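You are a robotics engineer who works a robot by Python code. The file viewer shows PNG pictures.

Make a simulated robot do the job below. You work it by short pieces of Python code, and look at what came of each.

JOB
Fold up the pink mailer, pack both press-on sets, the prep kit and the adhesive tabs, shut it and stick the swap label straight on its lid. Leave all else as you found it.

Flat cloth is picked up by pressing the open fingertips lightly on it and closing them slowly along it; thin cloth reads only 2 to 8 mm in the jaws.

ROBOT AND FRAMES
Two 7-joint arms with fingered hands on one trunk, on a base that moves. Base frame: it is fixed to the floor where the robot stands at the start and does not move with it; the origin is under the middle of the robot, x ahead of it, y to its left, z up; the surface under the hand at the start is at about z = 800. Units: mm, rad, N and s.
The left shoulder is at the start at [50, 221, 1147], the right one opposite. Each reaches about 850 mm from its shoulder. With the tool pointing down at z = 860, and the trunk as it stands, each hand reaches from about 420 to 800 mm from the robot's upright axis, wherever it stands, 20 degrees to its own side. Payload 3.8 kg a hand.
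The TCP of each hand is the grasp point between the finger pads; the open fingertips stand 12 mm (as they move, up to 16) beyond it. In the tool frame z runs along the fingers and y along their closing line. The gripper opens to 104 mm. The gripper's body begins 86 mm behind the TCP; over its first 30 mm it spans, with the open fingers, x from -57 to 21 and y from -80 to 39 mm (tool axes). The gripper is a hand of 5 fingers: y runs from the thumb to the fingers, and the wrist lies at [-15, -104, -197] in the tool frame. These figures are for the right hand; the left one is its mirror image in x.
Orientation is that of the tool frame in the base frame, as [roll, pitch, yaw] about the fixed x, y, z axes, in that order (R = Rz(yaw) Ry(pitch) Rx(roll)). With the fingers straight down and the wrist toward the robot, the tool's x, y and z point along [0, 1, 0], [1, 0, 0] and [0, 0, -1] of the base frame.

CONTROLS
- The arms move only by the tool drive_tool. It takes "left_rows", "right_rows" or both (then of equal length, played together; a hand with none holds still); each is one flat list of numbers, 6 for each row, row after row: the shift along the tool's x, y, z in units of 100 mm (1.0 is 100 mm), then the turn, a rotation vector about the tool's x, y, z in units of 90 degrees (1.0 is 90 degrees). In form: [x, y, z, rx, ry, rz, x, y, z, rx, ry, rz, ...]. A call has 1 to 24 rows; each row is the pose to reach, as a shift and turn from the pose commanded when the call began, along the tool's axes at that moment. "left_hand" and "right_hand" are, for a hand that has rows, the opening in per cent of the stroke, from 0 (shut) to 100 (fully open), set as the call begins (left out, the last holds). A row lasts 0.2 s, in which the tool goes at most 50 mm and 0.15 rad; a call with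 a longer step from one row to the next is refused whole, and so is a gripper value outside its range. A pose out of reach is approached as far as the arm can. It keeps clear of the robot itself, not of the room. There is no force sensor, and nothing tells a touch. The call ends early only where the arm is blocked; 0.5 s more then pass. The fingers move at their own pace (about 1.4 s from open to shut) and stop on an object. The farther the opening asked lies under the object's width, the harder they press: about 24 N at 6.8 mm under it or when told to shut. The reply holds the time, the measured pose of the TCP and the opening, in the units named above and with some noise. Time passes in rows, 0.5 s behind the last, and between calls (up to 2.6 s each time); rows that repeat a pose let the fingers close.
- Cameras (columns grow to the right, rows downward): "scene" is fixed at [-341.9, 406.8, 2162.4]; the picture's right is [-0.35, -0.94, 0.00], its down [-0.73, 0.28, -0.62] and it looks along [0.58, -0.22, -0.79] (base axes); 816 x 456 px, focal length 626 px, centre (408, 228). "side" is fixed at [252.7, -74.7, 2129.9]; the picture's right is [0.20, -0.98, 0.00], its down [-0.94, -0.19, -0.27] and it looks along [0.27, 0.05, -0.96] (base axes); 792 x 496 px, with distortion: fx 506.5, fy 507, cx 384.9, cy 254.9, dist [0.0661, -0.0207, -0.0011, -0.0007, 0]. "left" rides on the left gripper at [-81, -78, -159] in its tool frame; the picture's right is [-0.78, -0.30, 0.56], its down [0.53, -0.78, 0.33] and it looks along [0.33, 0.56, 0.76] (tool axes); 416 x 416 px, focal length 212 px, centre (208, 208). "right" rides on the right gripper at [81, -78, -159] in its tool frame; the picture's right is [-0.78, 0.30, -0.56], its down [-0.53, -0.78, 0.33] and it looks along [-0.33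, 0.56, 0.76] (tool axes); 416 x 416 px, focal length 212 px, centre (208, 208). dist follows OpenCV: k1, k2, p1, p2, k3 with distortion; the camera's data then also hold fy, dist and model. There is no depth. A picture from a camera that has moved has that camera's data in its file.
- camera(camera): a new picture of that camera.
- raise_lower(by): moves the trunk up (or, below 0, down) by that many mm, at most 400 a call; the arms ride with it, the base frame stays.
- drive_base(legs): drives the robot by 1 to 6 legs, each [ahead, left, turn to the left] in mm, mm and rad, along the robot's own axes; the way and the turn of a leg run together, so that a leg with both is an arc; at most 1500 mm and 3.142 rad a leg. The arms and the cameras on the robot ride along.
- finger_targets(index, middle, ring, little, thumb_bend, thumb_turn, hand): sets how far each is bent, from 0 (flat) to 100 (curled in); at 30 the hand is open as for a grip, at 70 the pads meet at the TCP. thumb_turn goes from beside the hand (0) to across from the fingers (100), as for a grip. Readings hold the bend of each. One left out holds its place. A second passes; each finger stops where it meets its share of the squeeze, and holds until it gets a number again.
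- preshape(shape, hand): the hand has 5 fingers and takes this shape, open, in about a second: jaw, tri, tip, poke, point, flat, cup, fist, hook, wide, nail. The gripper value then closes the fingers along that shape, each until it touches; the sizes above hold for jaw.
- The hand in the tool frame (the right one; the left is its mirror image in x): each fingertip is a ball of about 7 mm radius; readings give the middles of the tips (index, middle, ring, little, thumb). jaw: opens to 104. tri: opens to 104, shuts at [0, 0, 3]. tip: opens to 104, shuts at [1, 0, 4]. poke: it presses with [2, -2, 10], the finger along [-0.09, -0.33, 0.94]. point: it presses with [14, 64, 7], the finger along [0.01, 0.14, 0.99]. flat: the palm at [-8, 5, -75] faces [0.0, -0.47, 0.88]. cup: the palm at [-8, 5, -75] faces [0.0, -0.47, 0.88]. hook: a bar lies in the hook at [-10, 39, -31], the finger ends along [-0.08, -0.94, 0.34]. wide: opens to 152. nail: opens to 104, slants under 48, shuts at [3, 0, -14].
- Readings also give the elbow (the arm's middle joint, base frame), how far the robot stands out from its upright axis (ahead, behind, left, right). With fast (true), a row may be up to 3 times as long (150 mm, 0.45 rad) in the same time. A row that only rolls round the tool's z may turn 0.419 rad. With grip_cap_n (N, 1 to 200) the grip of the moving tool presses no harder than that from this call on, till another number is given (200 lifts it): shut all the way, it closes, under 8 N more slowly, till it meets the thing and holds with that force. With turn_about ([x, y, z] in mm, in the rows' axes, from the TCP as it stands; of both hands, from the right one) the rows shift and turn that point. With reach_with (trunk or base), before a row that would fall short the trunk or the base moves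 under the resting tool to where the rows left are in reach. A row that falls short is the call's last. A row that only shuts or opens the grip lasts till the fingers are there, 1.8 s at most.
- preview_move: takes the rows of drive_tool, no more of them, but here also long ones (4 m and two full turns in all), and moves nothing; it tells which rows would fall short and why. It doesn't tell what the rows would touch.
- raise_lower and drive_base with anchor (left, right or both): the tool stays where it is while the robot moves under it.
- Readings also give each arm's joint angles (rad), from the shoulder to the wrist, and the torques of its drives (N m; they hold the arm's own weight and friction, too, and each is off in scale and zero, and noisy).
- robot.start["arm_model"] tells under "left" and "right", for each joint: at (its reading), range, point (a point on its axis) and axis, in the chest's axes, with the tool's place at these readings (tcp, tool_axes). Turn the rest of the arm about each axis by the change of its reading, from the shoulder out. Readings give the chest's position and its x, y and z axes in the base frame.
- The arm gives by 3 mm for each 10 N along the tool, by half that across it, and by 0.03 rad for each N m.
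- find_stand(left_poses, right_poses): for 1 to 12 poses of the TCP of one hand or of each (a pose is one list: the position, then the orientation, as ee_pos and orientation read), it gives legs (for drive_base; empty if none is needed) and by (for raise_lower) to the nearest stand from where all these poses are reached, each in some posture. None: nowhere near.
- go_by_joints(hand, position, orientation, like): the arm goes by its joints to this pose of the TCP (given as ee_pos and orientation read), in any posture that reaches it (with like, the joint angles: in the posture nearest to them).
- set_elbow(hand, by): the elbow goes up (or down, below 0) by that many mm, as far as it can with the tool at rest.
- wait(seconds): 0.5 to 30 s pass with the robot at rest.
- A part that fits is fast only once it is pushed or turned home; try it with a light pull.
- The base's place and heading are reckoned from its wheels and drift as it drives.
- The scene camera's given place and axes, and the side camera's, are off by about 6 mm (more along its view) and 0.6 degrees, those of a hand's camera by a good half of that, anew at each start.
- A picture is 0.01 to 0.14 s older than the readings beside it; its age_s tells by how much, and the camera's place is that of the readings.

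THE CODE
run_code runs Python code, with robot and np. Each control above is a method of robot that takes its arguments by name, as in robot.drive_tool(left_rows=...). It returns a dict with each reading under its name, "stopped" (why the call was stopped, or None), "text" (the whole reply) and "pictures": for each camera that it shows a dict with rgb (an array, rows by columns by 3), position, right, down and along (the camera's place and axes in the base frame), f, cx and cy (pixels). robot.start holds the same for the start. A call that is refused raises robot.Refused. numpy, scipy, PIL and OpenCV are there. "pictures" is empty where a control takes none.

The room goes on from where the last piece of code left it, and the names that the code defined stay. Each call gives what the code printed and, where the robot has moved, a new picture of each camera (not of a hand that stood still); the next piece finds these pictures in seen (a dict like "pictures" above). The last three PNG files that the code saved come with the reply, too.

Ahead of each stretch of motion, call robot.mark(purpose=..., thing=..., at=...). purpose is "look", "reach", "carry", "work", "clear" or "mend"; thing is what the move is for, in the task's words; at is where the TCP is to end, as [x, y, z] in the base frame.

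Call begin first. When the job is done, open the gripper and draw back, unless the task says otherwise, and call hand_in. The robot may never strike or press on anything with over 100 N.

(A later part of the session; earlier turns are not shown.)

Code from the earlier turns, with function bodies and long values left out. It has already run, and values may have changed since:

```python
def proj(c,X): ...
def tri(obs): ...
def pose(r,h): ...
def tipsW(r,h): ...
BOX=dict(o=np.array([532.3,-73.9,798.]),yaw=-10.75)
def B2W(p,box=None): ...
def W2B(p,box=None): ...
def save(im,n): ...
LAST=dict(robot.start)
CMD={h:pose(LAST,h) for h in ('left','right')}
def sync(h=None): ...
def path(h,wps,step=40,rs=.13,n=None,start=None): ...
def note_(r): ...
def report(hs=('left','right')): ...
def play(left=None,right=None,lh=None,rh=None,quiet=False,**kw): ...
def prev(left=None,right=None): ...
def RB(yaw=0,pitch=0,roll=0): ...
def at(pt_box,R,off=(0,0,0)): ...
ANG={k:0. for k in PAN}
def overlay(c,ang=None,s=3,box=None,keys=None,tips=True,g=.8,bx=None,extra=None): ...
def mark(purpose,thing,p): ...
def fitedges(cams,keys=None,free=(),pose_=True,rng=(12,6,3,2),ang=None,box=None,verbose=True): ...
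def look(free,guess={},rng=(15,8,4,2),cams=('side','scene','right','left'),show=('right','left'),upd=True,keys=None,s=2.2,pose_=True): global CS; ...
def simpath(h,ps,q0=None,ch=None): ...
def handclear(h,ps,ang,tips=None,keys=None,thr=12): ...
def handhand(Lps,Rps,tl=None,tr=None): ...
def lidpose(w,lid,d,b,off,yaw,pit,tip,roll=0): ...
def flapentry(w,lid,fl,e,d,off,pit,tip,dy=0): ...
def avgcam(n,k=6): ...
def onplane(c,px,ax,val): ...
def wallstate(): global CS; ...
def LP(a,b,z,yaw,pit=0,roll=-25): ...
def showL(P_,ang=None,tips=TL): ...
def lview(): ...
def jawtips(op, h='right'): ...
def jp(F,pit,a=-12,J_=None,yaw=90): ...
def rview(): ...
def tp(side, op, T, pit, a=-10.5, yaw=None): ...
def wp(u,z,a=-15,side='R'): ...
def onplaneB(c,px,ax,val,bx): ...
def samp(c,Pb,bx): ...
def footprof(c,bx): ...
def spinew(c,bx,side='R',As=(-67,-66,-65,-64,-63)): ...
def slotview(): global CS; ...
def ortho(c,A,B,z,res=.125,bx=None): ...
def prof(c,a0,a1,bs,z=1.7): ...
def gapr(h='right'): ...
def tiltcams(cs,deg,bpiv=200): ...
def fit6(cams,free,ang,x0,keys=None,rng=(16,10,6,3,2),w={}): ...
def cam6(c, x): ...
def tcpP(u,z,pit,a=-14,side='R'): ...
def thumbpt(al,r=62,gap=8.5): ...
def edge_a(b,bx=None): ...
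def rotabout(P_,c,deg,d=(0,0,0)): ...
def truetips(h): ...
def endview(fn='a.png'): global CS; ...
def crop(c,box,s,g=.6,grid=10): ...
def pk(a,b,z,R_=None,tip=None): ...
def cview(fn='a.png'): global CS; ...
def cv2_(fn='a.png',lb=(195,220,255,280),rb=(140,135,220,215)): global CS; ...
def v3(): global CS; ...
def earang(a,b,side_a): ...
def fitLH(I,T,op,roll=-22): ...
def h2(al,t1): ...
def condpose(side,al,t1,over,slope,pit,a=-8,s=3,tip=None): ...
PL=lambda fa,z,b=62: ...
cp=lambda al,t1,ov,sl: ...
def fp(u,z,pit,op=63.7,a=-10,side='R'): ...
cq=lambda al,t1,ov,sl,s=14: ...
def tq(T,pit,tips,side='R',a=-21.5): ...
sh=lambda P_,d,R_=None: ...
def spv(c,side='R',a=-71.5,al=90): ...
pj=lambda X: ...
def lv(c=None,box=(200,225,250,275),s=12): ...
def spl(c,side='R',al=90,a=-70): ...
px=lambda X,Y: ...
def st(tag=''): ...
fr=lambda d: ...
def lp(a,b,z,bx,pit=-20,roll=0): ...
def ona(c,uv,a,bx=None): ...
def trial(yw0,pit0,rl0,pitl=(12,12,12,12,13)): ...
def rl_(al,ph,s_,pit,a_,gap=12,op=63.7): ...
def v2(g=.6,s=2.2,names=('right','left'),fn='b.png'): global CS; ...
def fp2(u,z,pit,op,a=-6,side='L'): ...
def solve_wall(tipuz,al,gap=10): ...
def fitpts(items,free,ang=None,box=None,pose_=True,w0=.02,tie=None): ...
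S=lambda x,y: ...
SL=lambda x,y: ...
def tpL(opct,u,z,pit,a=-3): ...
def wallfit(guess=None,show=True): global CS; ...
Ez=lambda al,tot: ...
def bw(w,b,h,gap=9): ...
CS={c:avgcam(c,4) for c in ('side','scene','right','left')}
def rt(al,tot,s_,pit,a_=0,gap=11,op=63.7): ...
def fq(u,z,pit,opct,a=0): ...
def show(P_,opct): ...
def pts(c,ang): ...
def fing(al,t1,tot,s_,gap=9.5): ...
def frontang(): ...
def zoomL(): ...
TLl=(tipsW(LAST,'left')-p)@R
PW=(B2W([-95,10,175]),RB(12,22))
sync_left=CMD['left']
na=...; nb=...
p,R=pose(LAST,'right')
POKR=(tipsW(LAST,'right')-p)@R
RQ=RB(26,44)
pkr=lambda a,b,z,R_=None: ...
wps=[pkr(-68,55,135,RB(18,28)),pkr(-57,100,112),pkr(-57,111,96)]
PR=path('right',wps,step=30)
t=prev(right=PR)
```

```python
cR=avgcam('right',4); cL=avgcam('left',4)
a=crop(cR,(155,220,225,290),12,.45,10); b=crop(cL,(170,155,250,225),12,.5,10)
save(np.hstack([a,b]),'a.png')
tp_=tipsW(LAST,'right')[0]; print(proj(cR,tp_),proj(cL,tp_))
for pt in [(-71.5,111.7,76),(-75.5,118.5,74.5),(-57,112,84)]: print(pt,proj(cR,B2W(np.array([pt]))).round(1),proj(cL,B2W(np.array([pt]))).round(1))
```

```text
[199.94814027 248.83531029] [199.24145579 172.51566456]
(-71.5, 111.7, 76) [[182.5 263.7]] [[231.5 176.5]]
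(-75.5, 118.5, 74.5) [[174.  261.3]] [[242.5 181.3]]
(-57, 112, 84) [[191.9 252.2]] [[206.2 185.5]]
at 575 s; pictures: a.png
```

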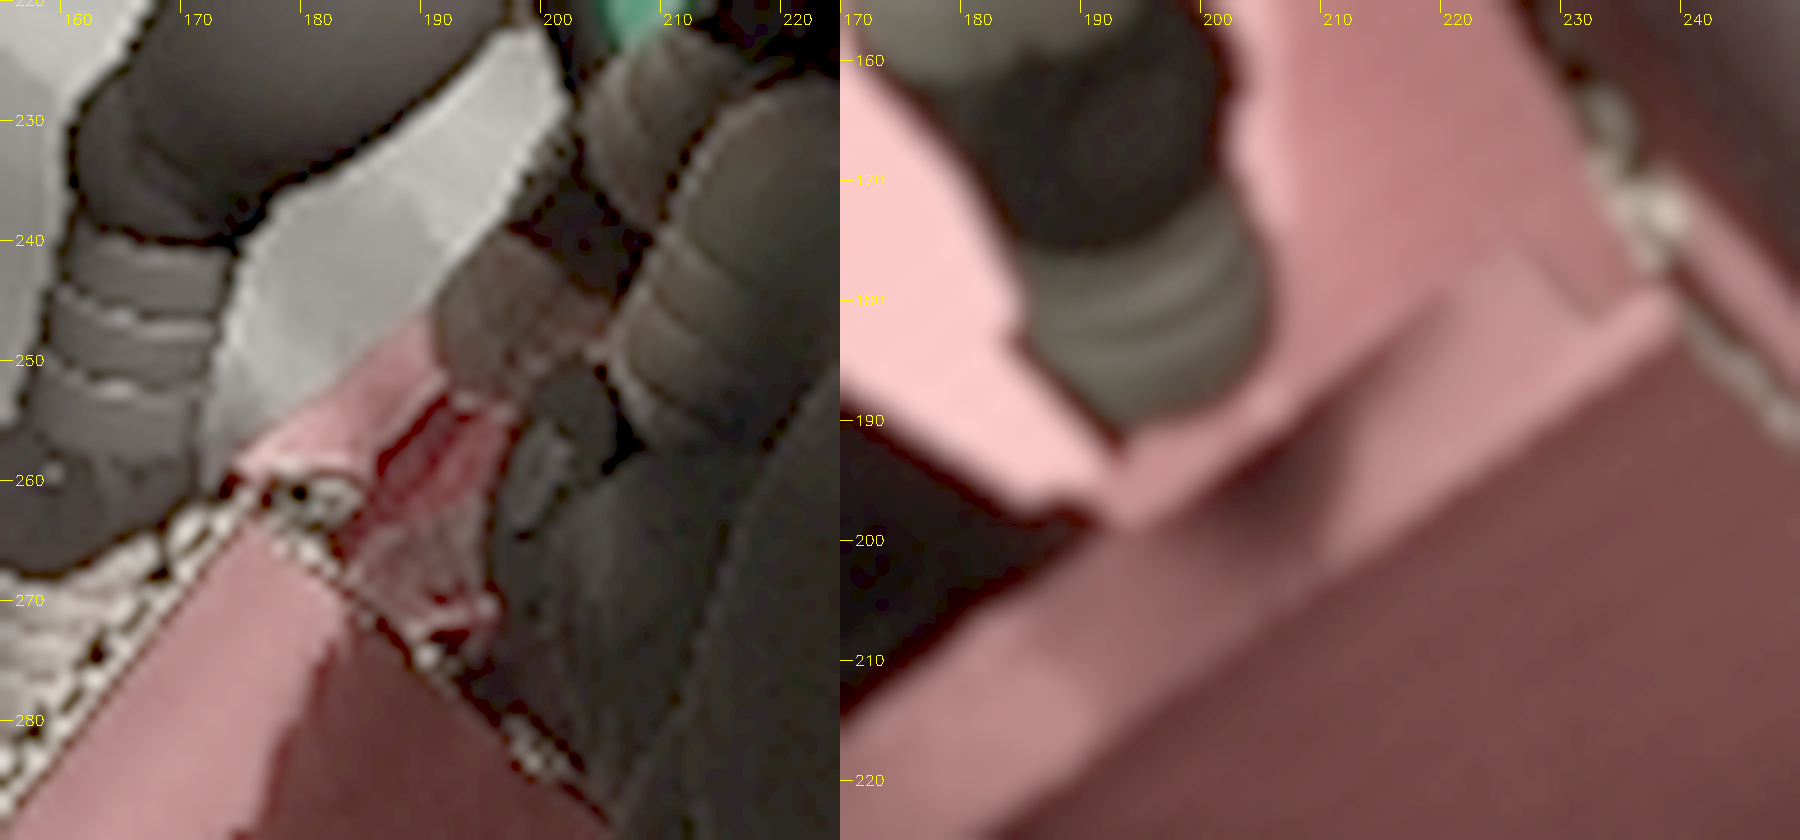

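```python
for n,a,b in [('tip',(198.5,246),(195,179)),('spine inner',(184.5,260),(226,176)),('outer top',(174.5,259),(238.5,180.5))]:
    X,e=tri([(cR,a),(cL,b)]); print(n,W2B(X).round(1),e)
print(W2B(tp_).round(1))
```

```text
tip [-55.6 110.7  92.5] [array([ 0.3, -0.1]), array([0.5, 0.3])]
spine inner [-69.6 112.1  79.3] [array([ 0.5, -0.1]), array([0.6, 0.4])]
outer top [-74.4 118.8  76.6] [array([ 1. , -0.1]), array([1.2, 0.8])]
[-59.4 108.1  92.3]
at 575 s; pictures: none, as the robot has not moved
```

```python
P0=sh(CMD['right'],(0,2.3,-4)); P1=sh(P0,(0,0,-9))
mark('work','spine of the left wall',P1)
play(right=path('right',[P0,P1],step=3.5),left=path('left',[sh(CMD['left'],(0,0,-2))],n=2))
def zz():
    global cR,cL
    cR=avgcam('right',4); cL=avgcam('left',4)
    save(np.hstack([crop(cR,(135,210,225,300),10,.45,10),crop(cL,(170,150,270,240),10,.5,10)]),'a.png')
zz()
```

```text
["left joints allow a turn about the tool's z of: [2.443, -1.396]", "right joints allow a turn about the tool's z of: [0.698, -5.585]"]
left box [-12.7 116.   17.4] err(box ax) [-1.1  1.  -0.1] rot [ 0.3  0.  -0.4] open 9.3 q [ 1.26  0.7  -1.37  1.61  1.66 -0.99 -0.76] tq [12.51, 2.56, 3.63, 3.16, -0.02, 0.15, 0.31]
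   tips box [[-19.2, 104.9, 13.3], [-2.0, 104.2, 13.4], [13.8, 103.8, 17.2], [28.4, 103.9, 29.7], [-12.2, 125.6, 15.2]] bend [68.0, 67.0, 68.0, 70.0, 67.0, 100.0]
right box [-61.2 107.5  86.3] err(box ax) [-0.8 -1.6  3. ] rot [ 0.3 -0.4 -0.1] open 0.0 q [ 0.17  0.53 -0.78  2.25 -0.37 -0.6   0.76] tq [2.58, 2.13, 1.93, 3.45, 0.22, -0.18, -0.15]
   tips box [[-58.5, 110.3, 85.6], [-89.5, 82.9, 116.6], [-89.2, 65.9, 120.9], [-88.8, 50.6, 124.4], [-91.5, 98.8, 113.8]] bend [70.0, 93.0, 95.0, 96.0, 100.0, 100.0]
at 577 s; pictures: scene, right, side, a.png
```

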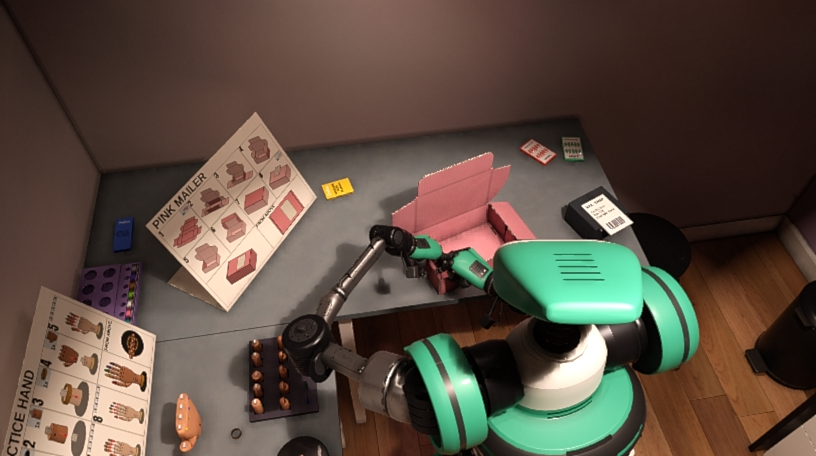

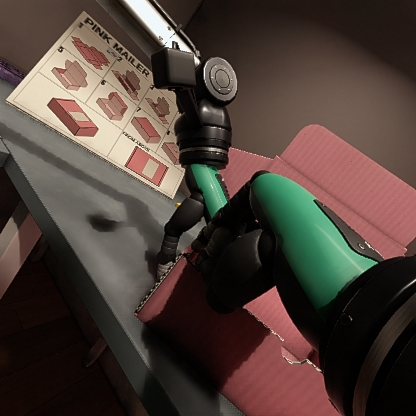

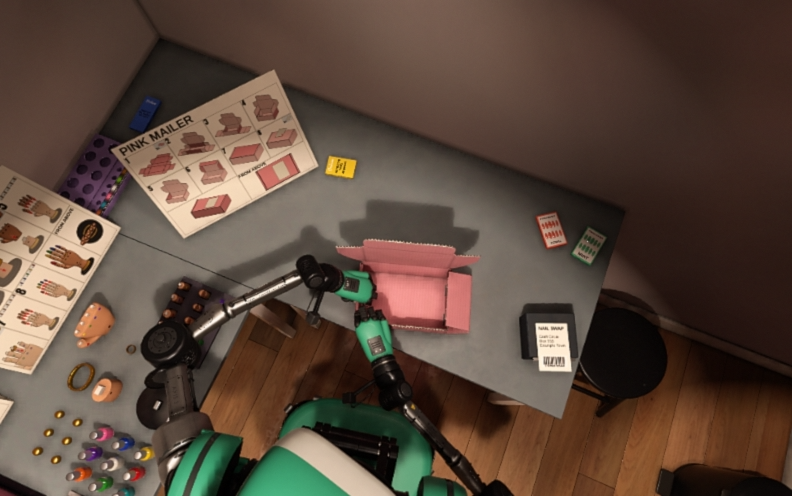

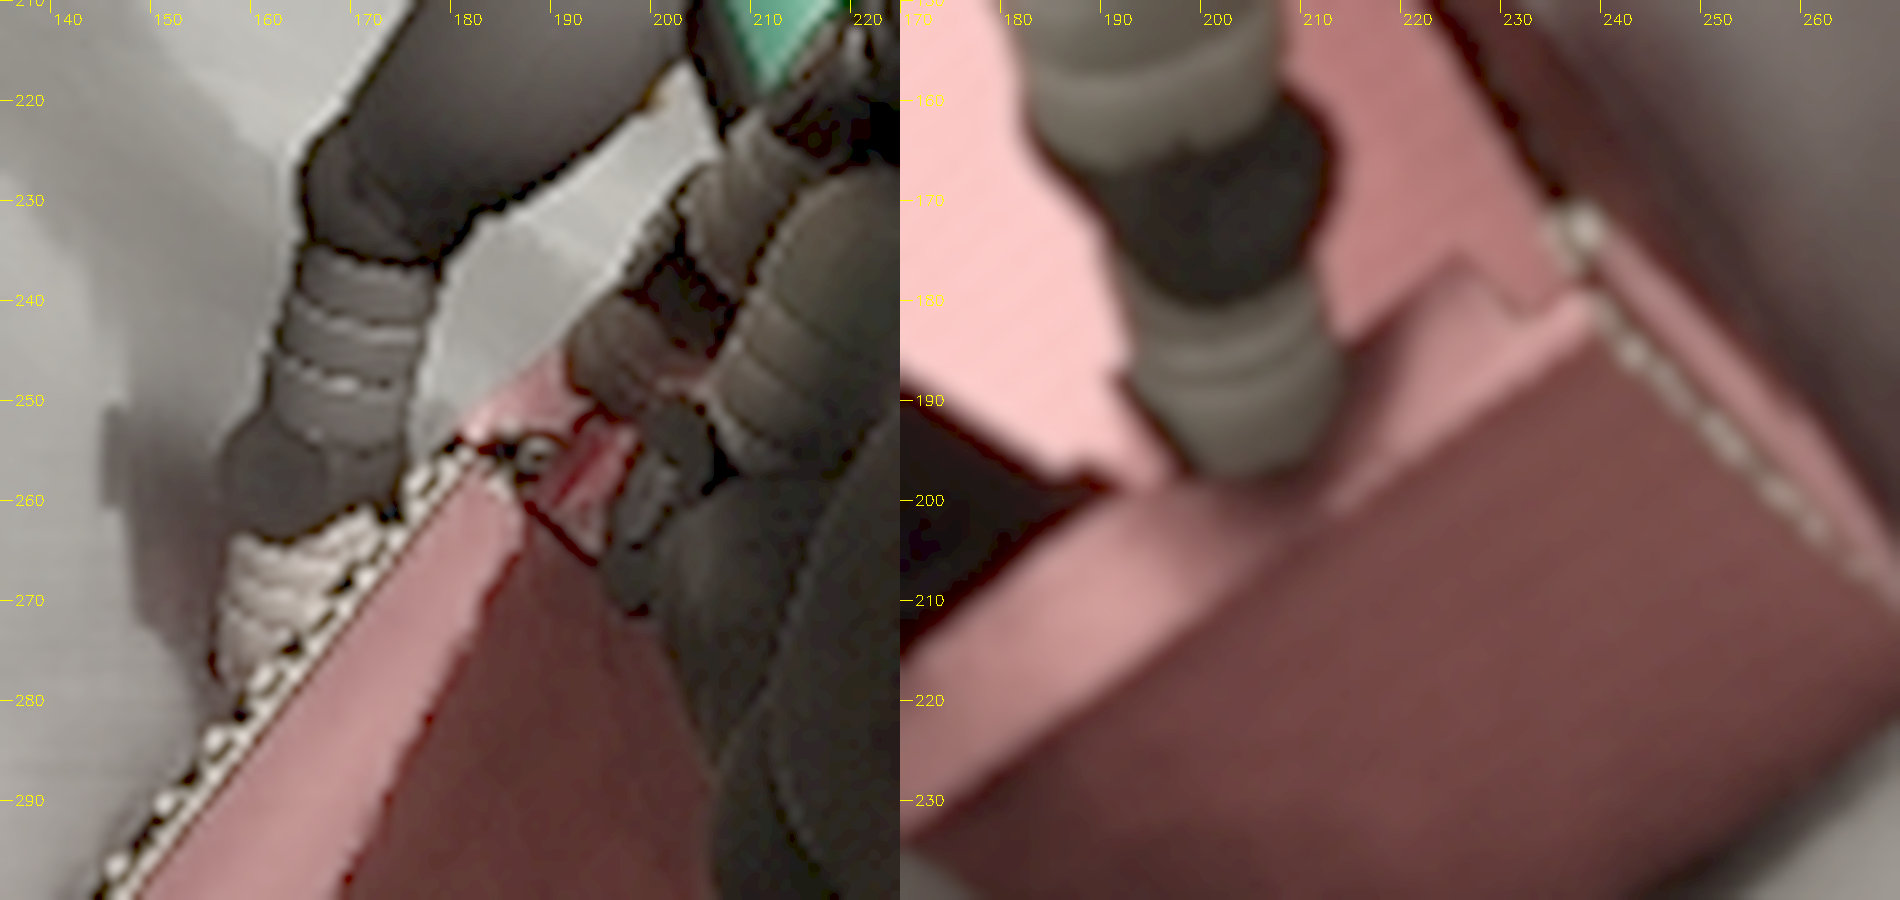

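```python
P2=sh(CMD['right'],(0,0,-6.5))
play(right=path('right',[P2],step=2.2)); report(['left']); zz()
```

```text
["right joints allow a turn about the tool's z of: [0.698, -5.585]"]
right box [-62.3 106.   83.5] err(box ax) [-2.  -3.1  6.7] rot [ 0.5 -0.7 -0.1] open 0.0 q [ 0.16  0.53 -0.78  2.24 -0.39 -0.57  0.76] tq [-0.06, 2.85, 1.03, -0.34, 0.51, -1.29, -0.27]
   tips box [[-59.6, 108.8, 82.8], [-90.9, 81.3, 113.5], [-90.6, 64.3, 117.8], [-90.2, 49.0, 121.2], [-92.9, 97.3, 110.8]] bend [70.0, 93.0, 95.0, 96.0, 100.0, 100.0]
left box [-12.9 116.2  17.5] err(box ax) [-1.3  1.2  0. ] rot [ 0.3 -0.1 -0.4] open 9.3 q [ 1.26  0.7  -1.37  1.61  1.66 -0.99 -0.76] tq [12.0, 0.96, 4.32, 3.62, 0.26, 0.05, 0.27]
   tips box [[-19.4, 105.1, 13.4], [-2.2, 104.4, 13.6], [13.6, 104.0, 17.4], [28.2, 104.1, 29.8], [-12.4, 125.8, 15.3]] bend [67.0, 67.0, 68.0, 70.0, 67.0, 100.0]
at 578 s; pictures: scene, side, a.png
```

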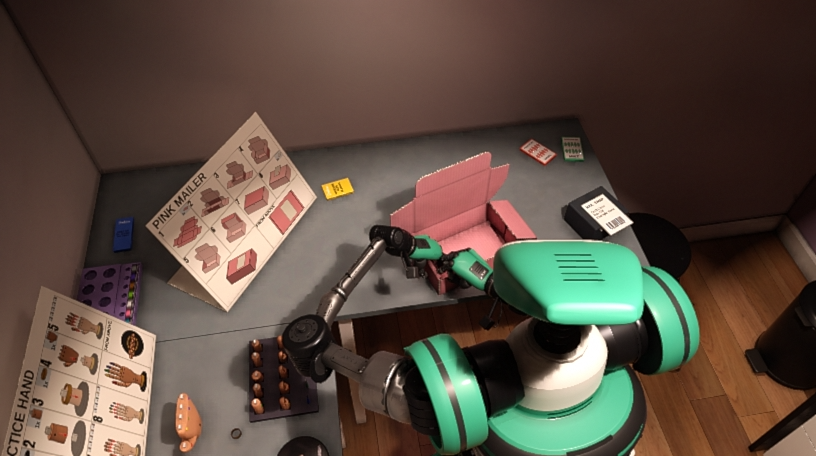

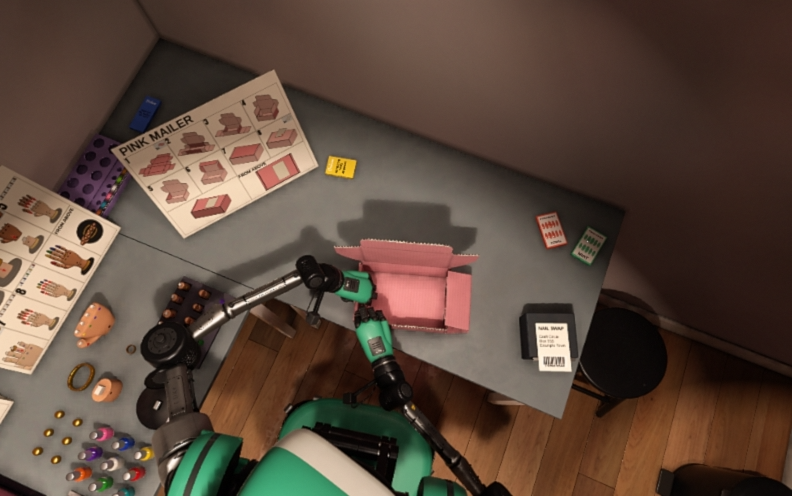

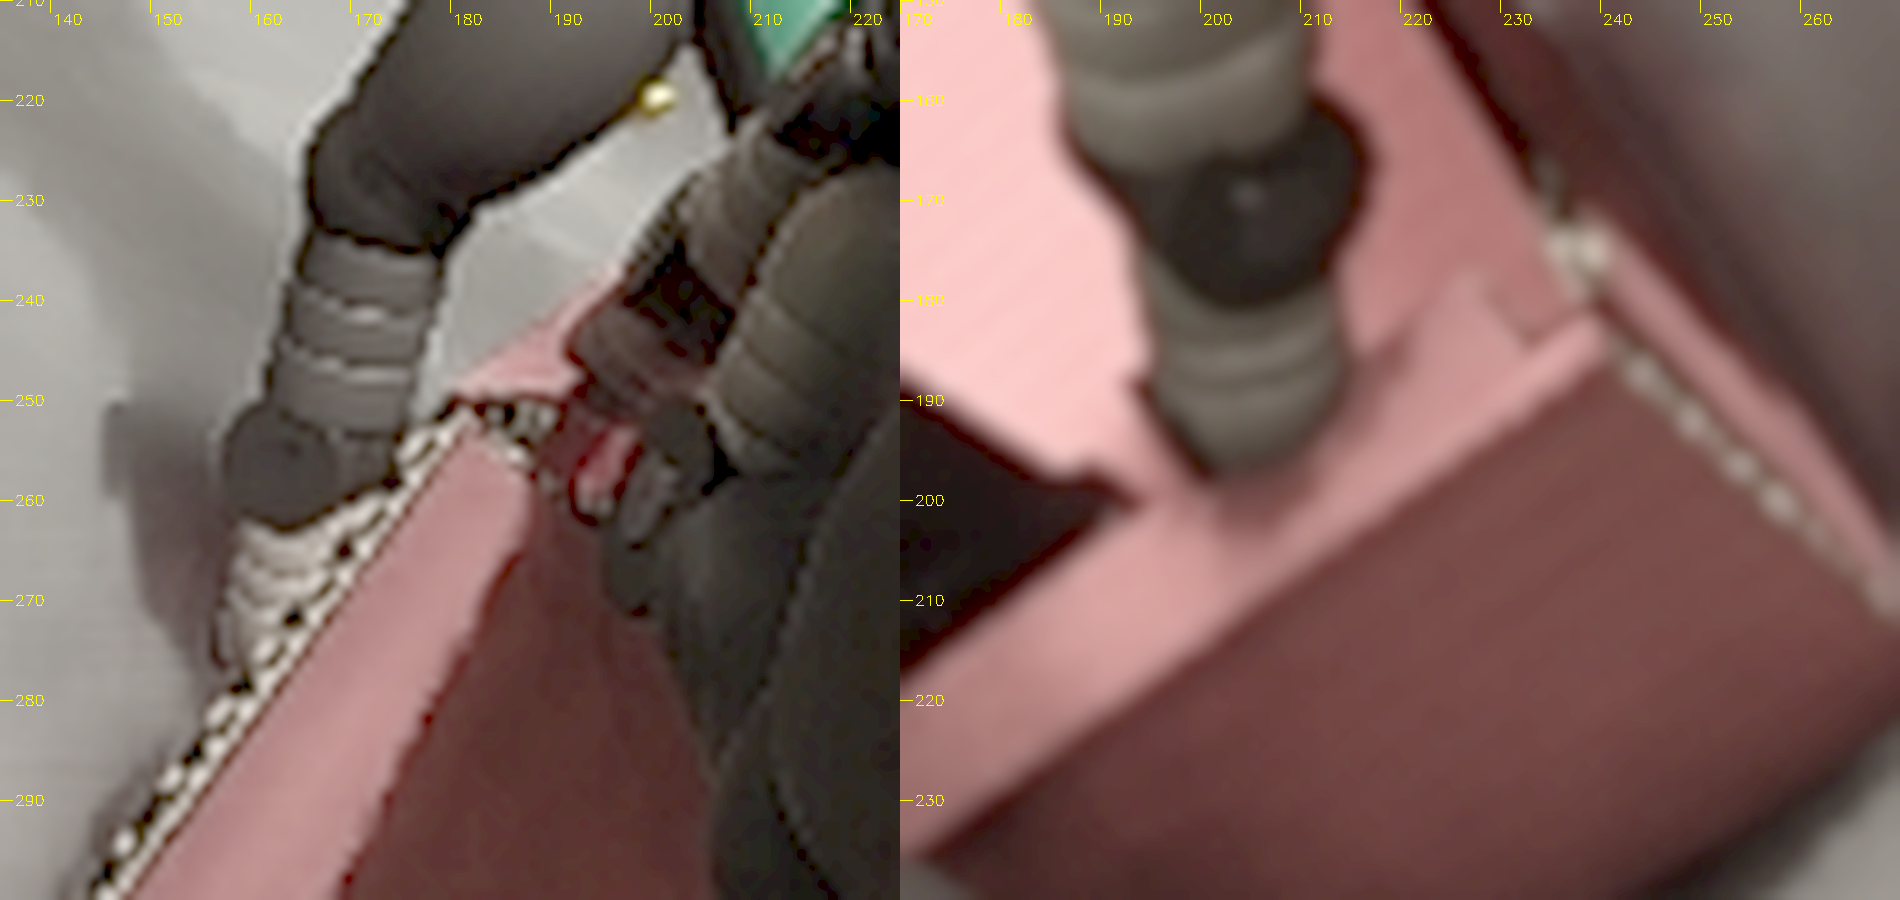

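```python
for n,a,b in [('tip',(198.7,246),(204.5,187.5)),('spine inner',(190.5,250.5),(227,177.5)),('outer top',(180.5,249.5),(239,182.5))]:
    X,e=tri([(cR,a),(cL,b)]); print(n,W2B(X).round(1),e)
v2()
nb,na=fitedges([CS['side'],CS['scene'],CS['left'],CS['right']],free=['back','lid','front','outL','outR','inR'],ang=ANG,rng=(6,4,2))
save(np.hstack([overlay(CS[c],ANG,s=2.2) for c in ('right','left')]),'a.png')
```

```text
tip [-56.9 112.1  82.8] [array([-0.5,  0.1]), array([-0.7, -0.5])]
spine inner [-71.6 114.6  80. ] [array([-0.3,  0. ]), array([-0.4, -0.3])]
outer top [-75.9 121.2  77. ] [array([ 0.3, -0. ]), array([0.3, 0.2])]
fit [518.1 -62.5 798. ] 6.59 {'back': np.float64(88.8), 'lid': np.float64(3.7), 'front': np.float64(81.8), 'outL': np.float64(92.1), 'outR': np.float64(46.0), 'inR': np.float64(55.1)} n [152, 146, 19, 30] med 0.26
at 578 s; pictures: b.png, a.png
```

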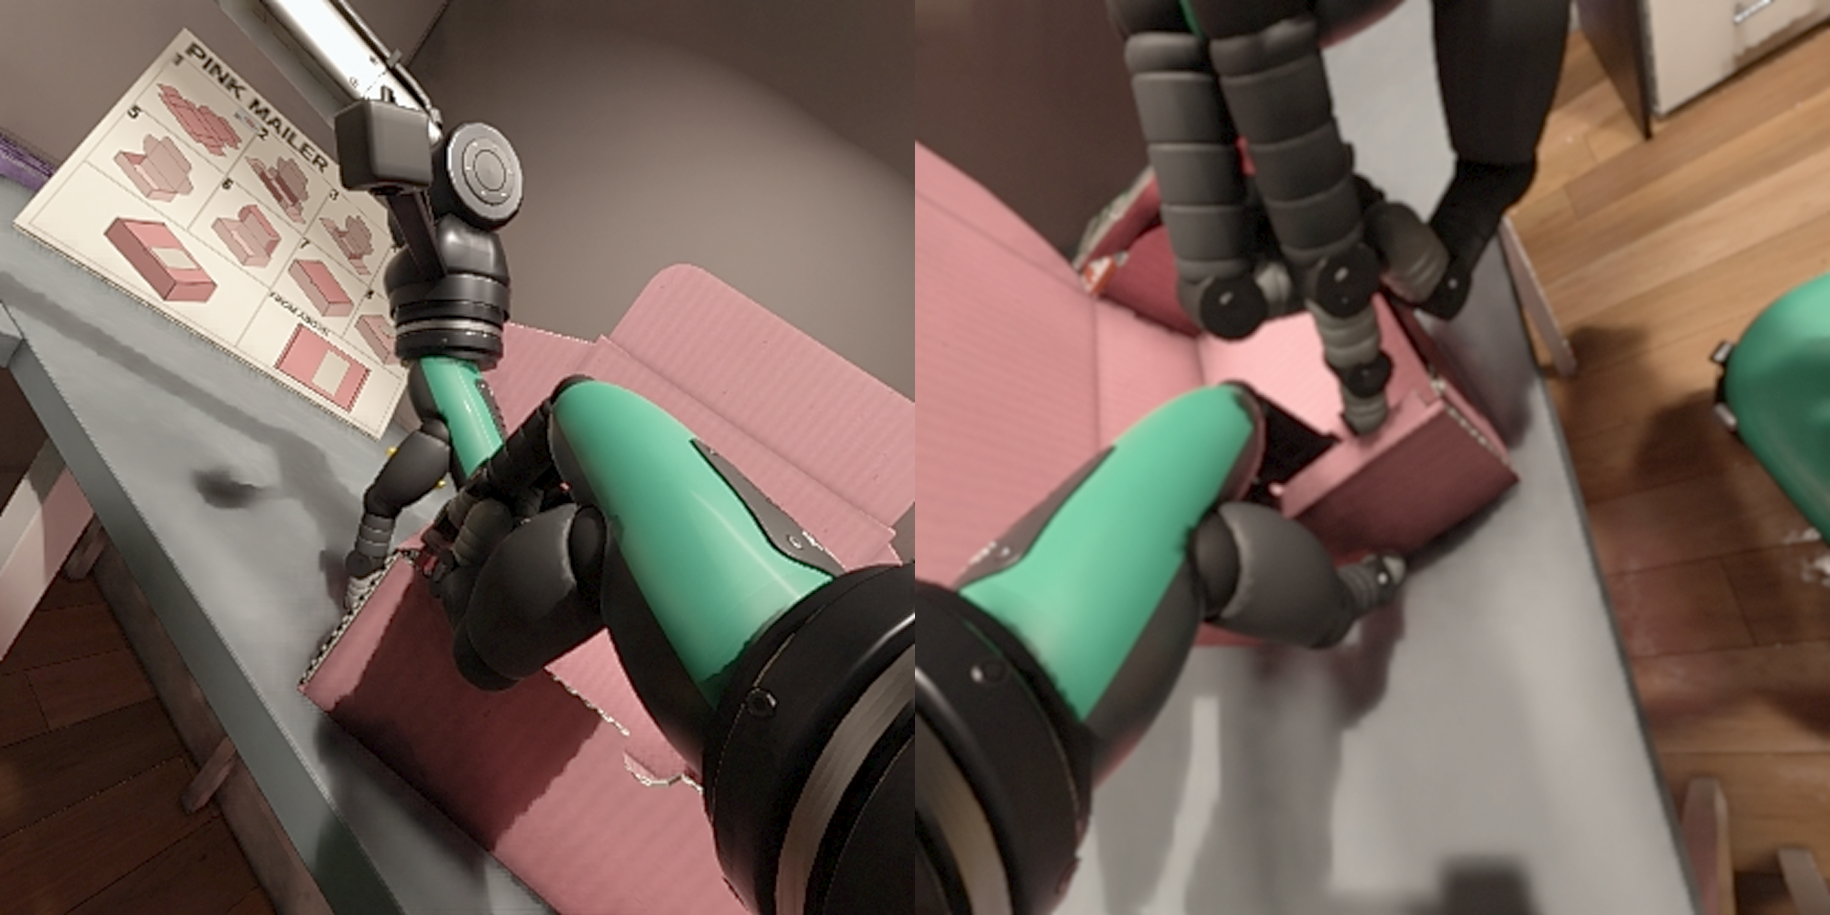

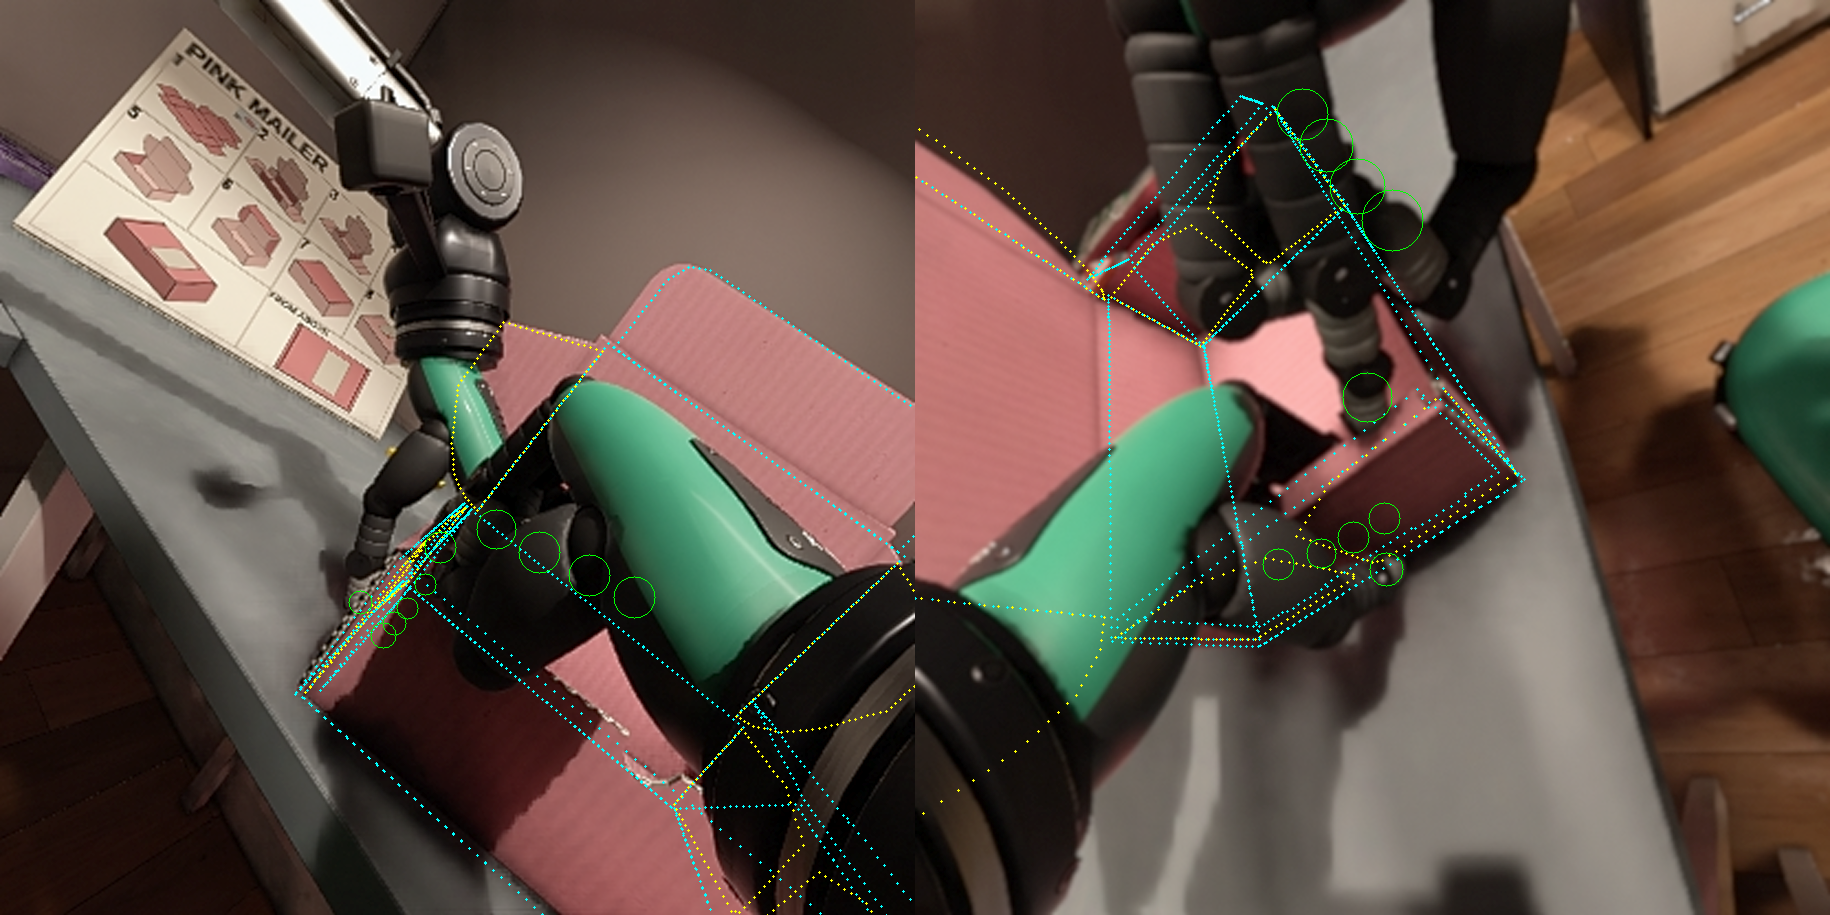

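```python
Pu=sh(CMD['right'],(0,0.5,14)); Pv=sh(Pu,(0,1.8,-1)); Pp=sh(Pv,(0.5,0.3,-13))
mark('work','spine of the left wall',Pp)
play(right=path('right',[Pu,Pv],n=3),quiet=True)
play(right=path('right',[Pp],step=4),left=[CMD['left']]*4,lh=0)
zz()
```

```text
["right joints allow a turn about the tool's z of: [0.698, -5.585]"]
["left joints allow a turn about the tool's z of: [2.443, -1.396]", "right joints allow a turn about the tool's z of: [0.698, -5.585]"]
left box [-12.8 116.3  17.1] err(box ax) [-1.3  1.3 -0.4] rot [ 0.3  0.  -0.6] open 6.7 q [ 1.26  0.7  -1.37  1.6   1.66 -0.99 -0.76] tq [11.59, 2.77, 3.78, 3.48, 0.18, -0.41, 0.44]
   tips box [[-19.8, 106.5, 12.2], [-1.3, 106.2, 13.5], [14.7, 104.5, 17.3], [29.8, 105.3, 29.9], [-12.4, 124.4, 14.3]] bend [68.0, 68.0, 68.0, 70.0, 68.0, 100.0]
right box [-62.3 112.   81.9] err(box ax) [-2.4  0.3  5.1] rot [ 0.5 -0.6  0.2] open 0.0 q [ 0.17  0.52 -0.8   2.23 -0.4  -0.58  0.78] tq [2.19, 3.41, 3.82, 0.61, -0.18, -1.47, -0.35]
   tips box [[-55.4, 116.2, 82.4], [-90.7, 87.2, 112.0], [-90.3, 70.2, 116.2], [-89.8, 54.8, 119.7], [-93.3, 103.7, 109.6]] bend [68.0, 93.0, 95.0, 96.0, 100.0, 100.0]
at 580 s; pictures: scene, right, side, a.png
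```

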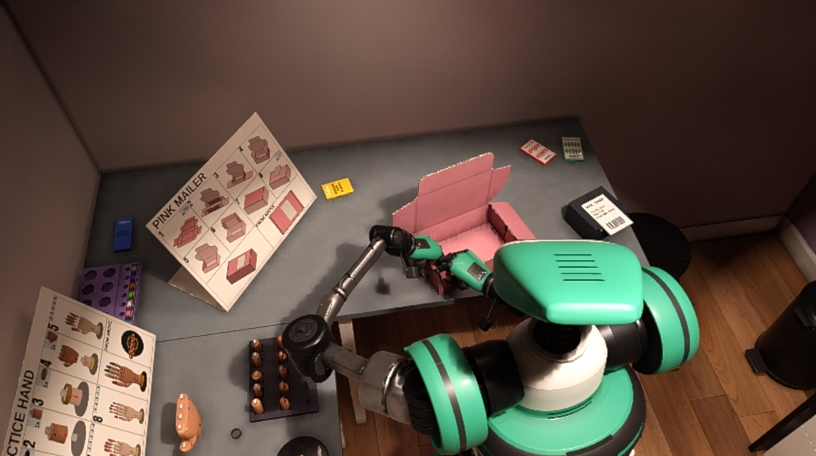

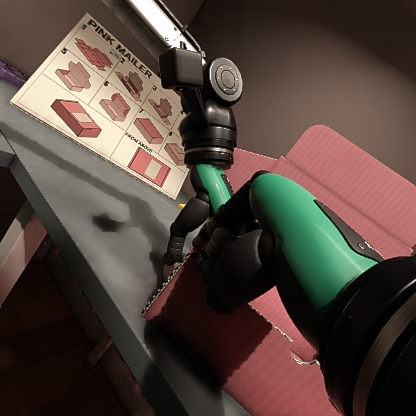

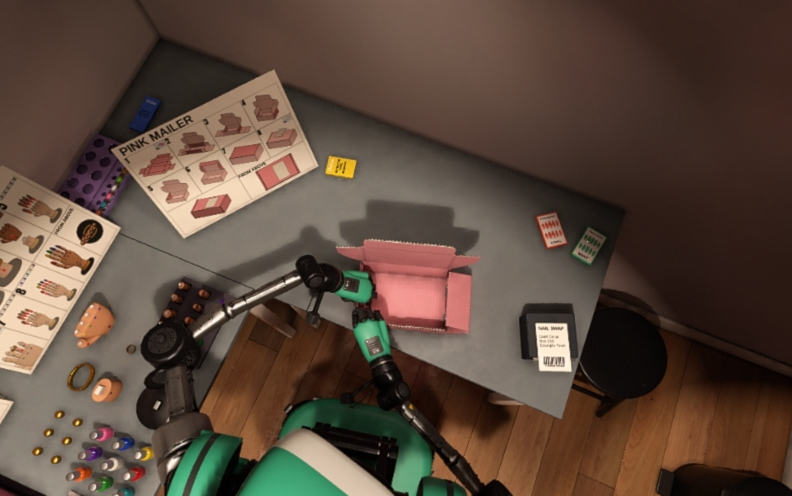

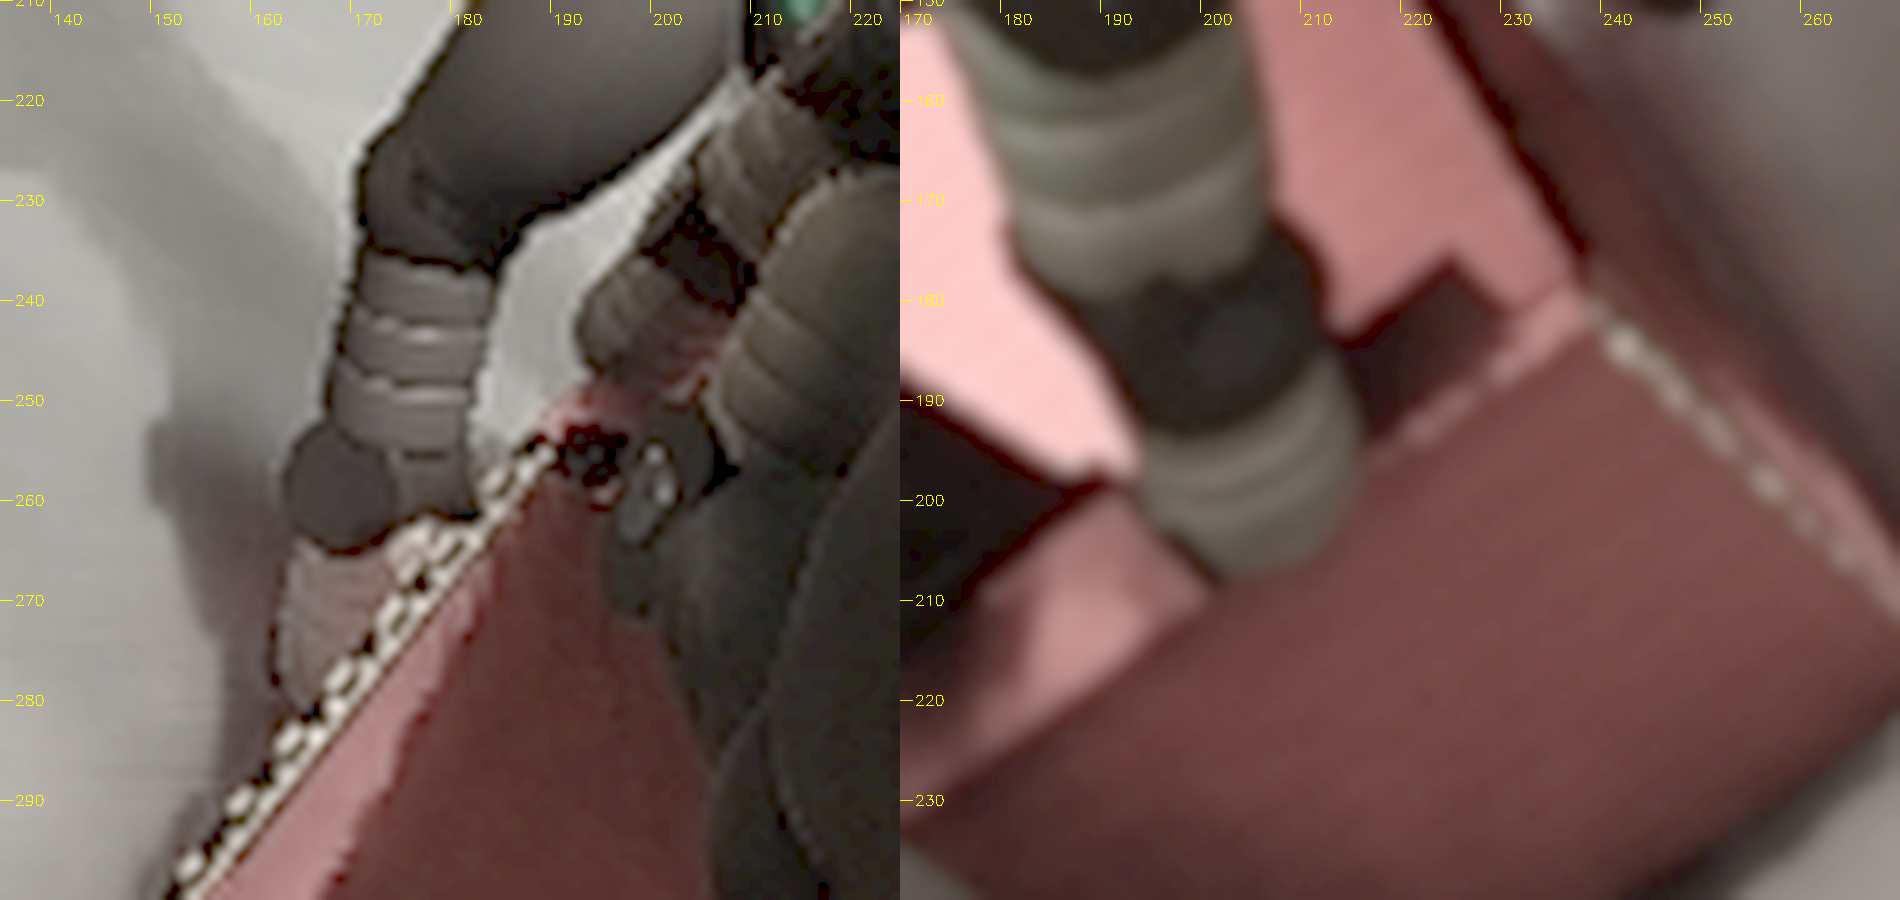

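```python
for yaw,pit in [(0,40),(5,40),(0,30),(8,35)]:
    R_=RB(yaw,pit); P=pkr(-57,111,96,R_); P2=pkr(-57,111,78,R_)
    q=simpath('right',path('right',[P,P2],step=5,rs=.05))
    print(yaw,pit,W2B(P[0]).round(0),handhand([pose(LAST,'left')],[P,P2],TLl,POKR),handclear('right',P2,ANG,POKR,thr=10),np.round(q[-1][0],2),round(q[-1][1],1))
print(robot.start['arm_model']['right'] if 0 else [j['range'] for j in robot.start['arm_model']['right']['joints']] if 'joints' in robot.start['arm_model']['right'] else robot.start['arm_model']['right'])
```

```text
0 40 [-62. 109.  97.] 13 {'feL': (-1.0, 18), 'outL': (-1.0, 18), 'spL': (-5.9, 18), 'inL': (-5.9, 18)} [ 0.02  0.14 -0.85  2.17 -0.93 -0.98  0.86] 0.0
5 40 [-62. 108.  97.] 13 {'feL': (-1.0, 18), 'outL': (-1.0, 18), 'spL': (-5.9, 18), 'inL': (-5.9, 18)} [ 0.05  0.22 -0.84  2.2  -0.81 -0.93  0.82] 0.0
0 30 [-62. 109.  97.] 13 {'feL': (-1.0, 18), 'outL': (-1.0, 18), 'spL': (-5.9, 18), 'inL': (-5.9, 18)} [ 0.16  0.14 -0.87  2.19 -0.68 -1.22  0.74] 0.0
8 35 [-61. 108.  97.] 13 {'feL': (-1.0, 18), 'outL': (-1.0, 18), 'spL': (-5.9, 18), 'inL': (-5.9, 18)} [ 0.14  0.27 -0.85  2.23 -0.6  -1.03  0.75] 0.0
{'at': [0.96185, 2.36492, -0.6648, 2.43561, 1.91847, -0.76428, 0.36634], 'range': [[-1.15192, 2.96706], [-0.40143, 2.56563], [-2.56563, 2.56563], [0.03491, 2.51327], [-2.86234, 2.86234], [-2.00713, 2.00713], [-3.00197, 3.00197]], 'point': [[39.7, -152.0, 0.2], [39.7, -221.0, 0.3], [-11.5, -282.4, 36.0], [-107.3, -438.7, 131.2], [1.1, -436.0, 142.5], [216.8, -380.7, 130.9], [255.8, -380.7, 92.1]], 'axis': [[0.0, -1.0, 0.0001], [-0.5718, -0.0001, -0.8204], [-0.5851, -0.7009, 0.4079], [-0.0998, 0.5614, 0.8215], [0.9674, 0.2479, -0.0519], [0.2529, -0.9336, 0.254], [0.7084, -0.0001, -0.7058]], 'slides': [False, False, False, False, False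, False, False], 'tcp': [348.1, -365.8, -49.6], 'tool_axes': [[0.0, 1.0, -0.0002], [0.99, 0.0, 0.141], [0.141, -0.0002, -0.99]]}
at 580 s; pictures: none, as the robot has not moved
```

```python
RQ=RB(4,40)
Pu=sh(CMD['right'],(0,0,16)); Pv=pkr(-56,111.5,99)
PR=path('right',[Pu,Pv],step=12,rs=.1)
t=prev(right=PR+[pkr(-56,111.5,76)])
if 'every row is in reach' in t:
    play(right=PR); report(['left'])
    cR=avgcam('right',6); cL=avgcam('left',4)
    u=proj(cR,B2W(np.array([[-71.5,115,76.]])))[0].astype(int)
    save(np.hstack([crop(cR,(u[0]-35,u[1]-35,u[0]+35,u[1]+40),12,.45,10),crop(cL,(170,150,250,225),12,.5,10)]),'a.png')
```

```text
every row is in reach
["right joints allow a turn about the tool's z of: [0.349, -5.585]"]
right box [-61.1 107.8  99.5] err(box ax) [-0.5 -1.1 -0.1] rot [ 0.2  0.  -0.2] open 0.0 q [ 0.1   0.21 -0.86  2.23 -0.78 -1.02  0.8 ] tq [4.38, -3.61, 1.39, 6.26, -0.74, 0.63, -0.07]
   tips box [[-58.9, 110.0, 97.5], [-94.2, 95.7, 132.5], [-100.0, 79.9, 137.3], [-105.0, 65.5, 141.2], [-90.5, 112.0, 129.7]] bend [71.0, 93.0, 95.0, 96.0, 100.0, 100.0]
left box [-12.8 116.1  17.1] err(box ax) [-1.2  1.1 -0.4] rot [ 0.3  0.1 -0.6] open 6.7 q [ 1.26  0.7  -1.37  1.61  1.66 -0.99 -0.76] tq [11.73, 3.29, 4.54, 2.49, -0.21, 0.26, 0.3]
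   tips box [[-18.6, 106.8, 12.2], [-1.2, 106.0, 13.4], [14.8, 104.3, 17.2], [29.4, 105.8, 29.7], [-12.3, 124.2, 14.3]] bend [68.0, 68.0, 68.0, 70.0, 68.0, 100.0]
at 582 s; pictures: scene, right, side, a.png
```

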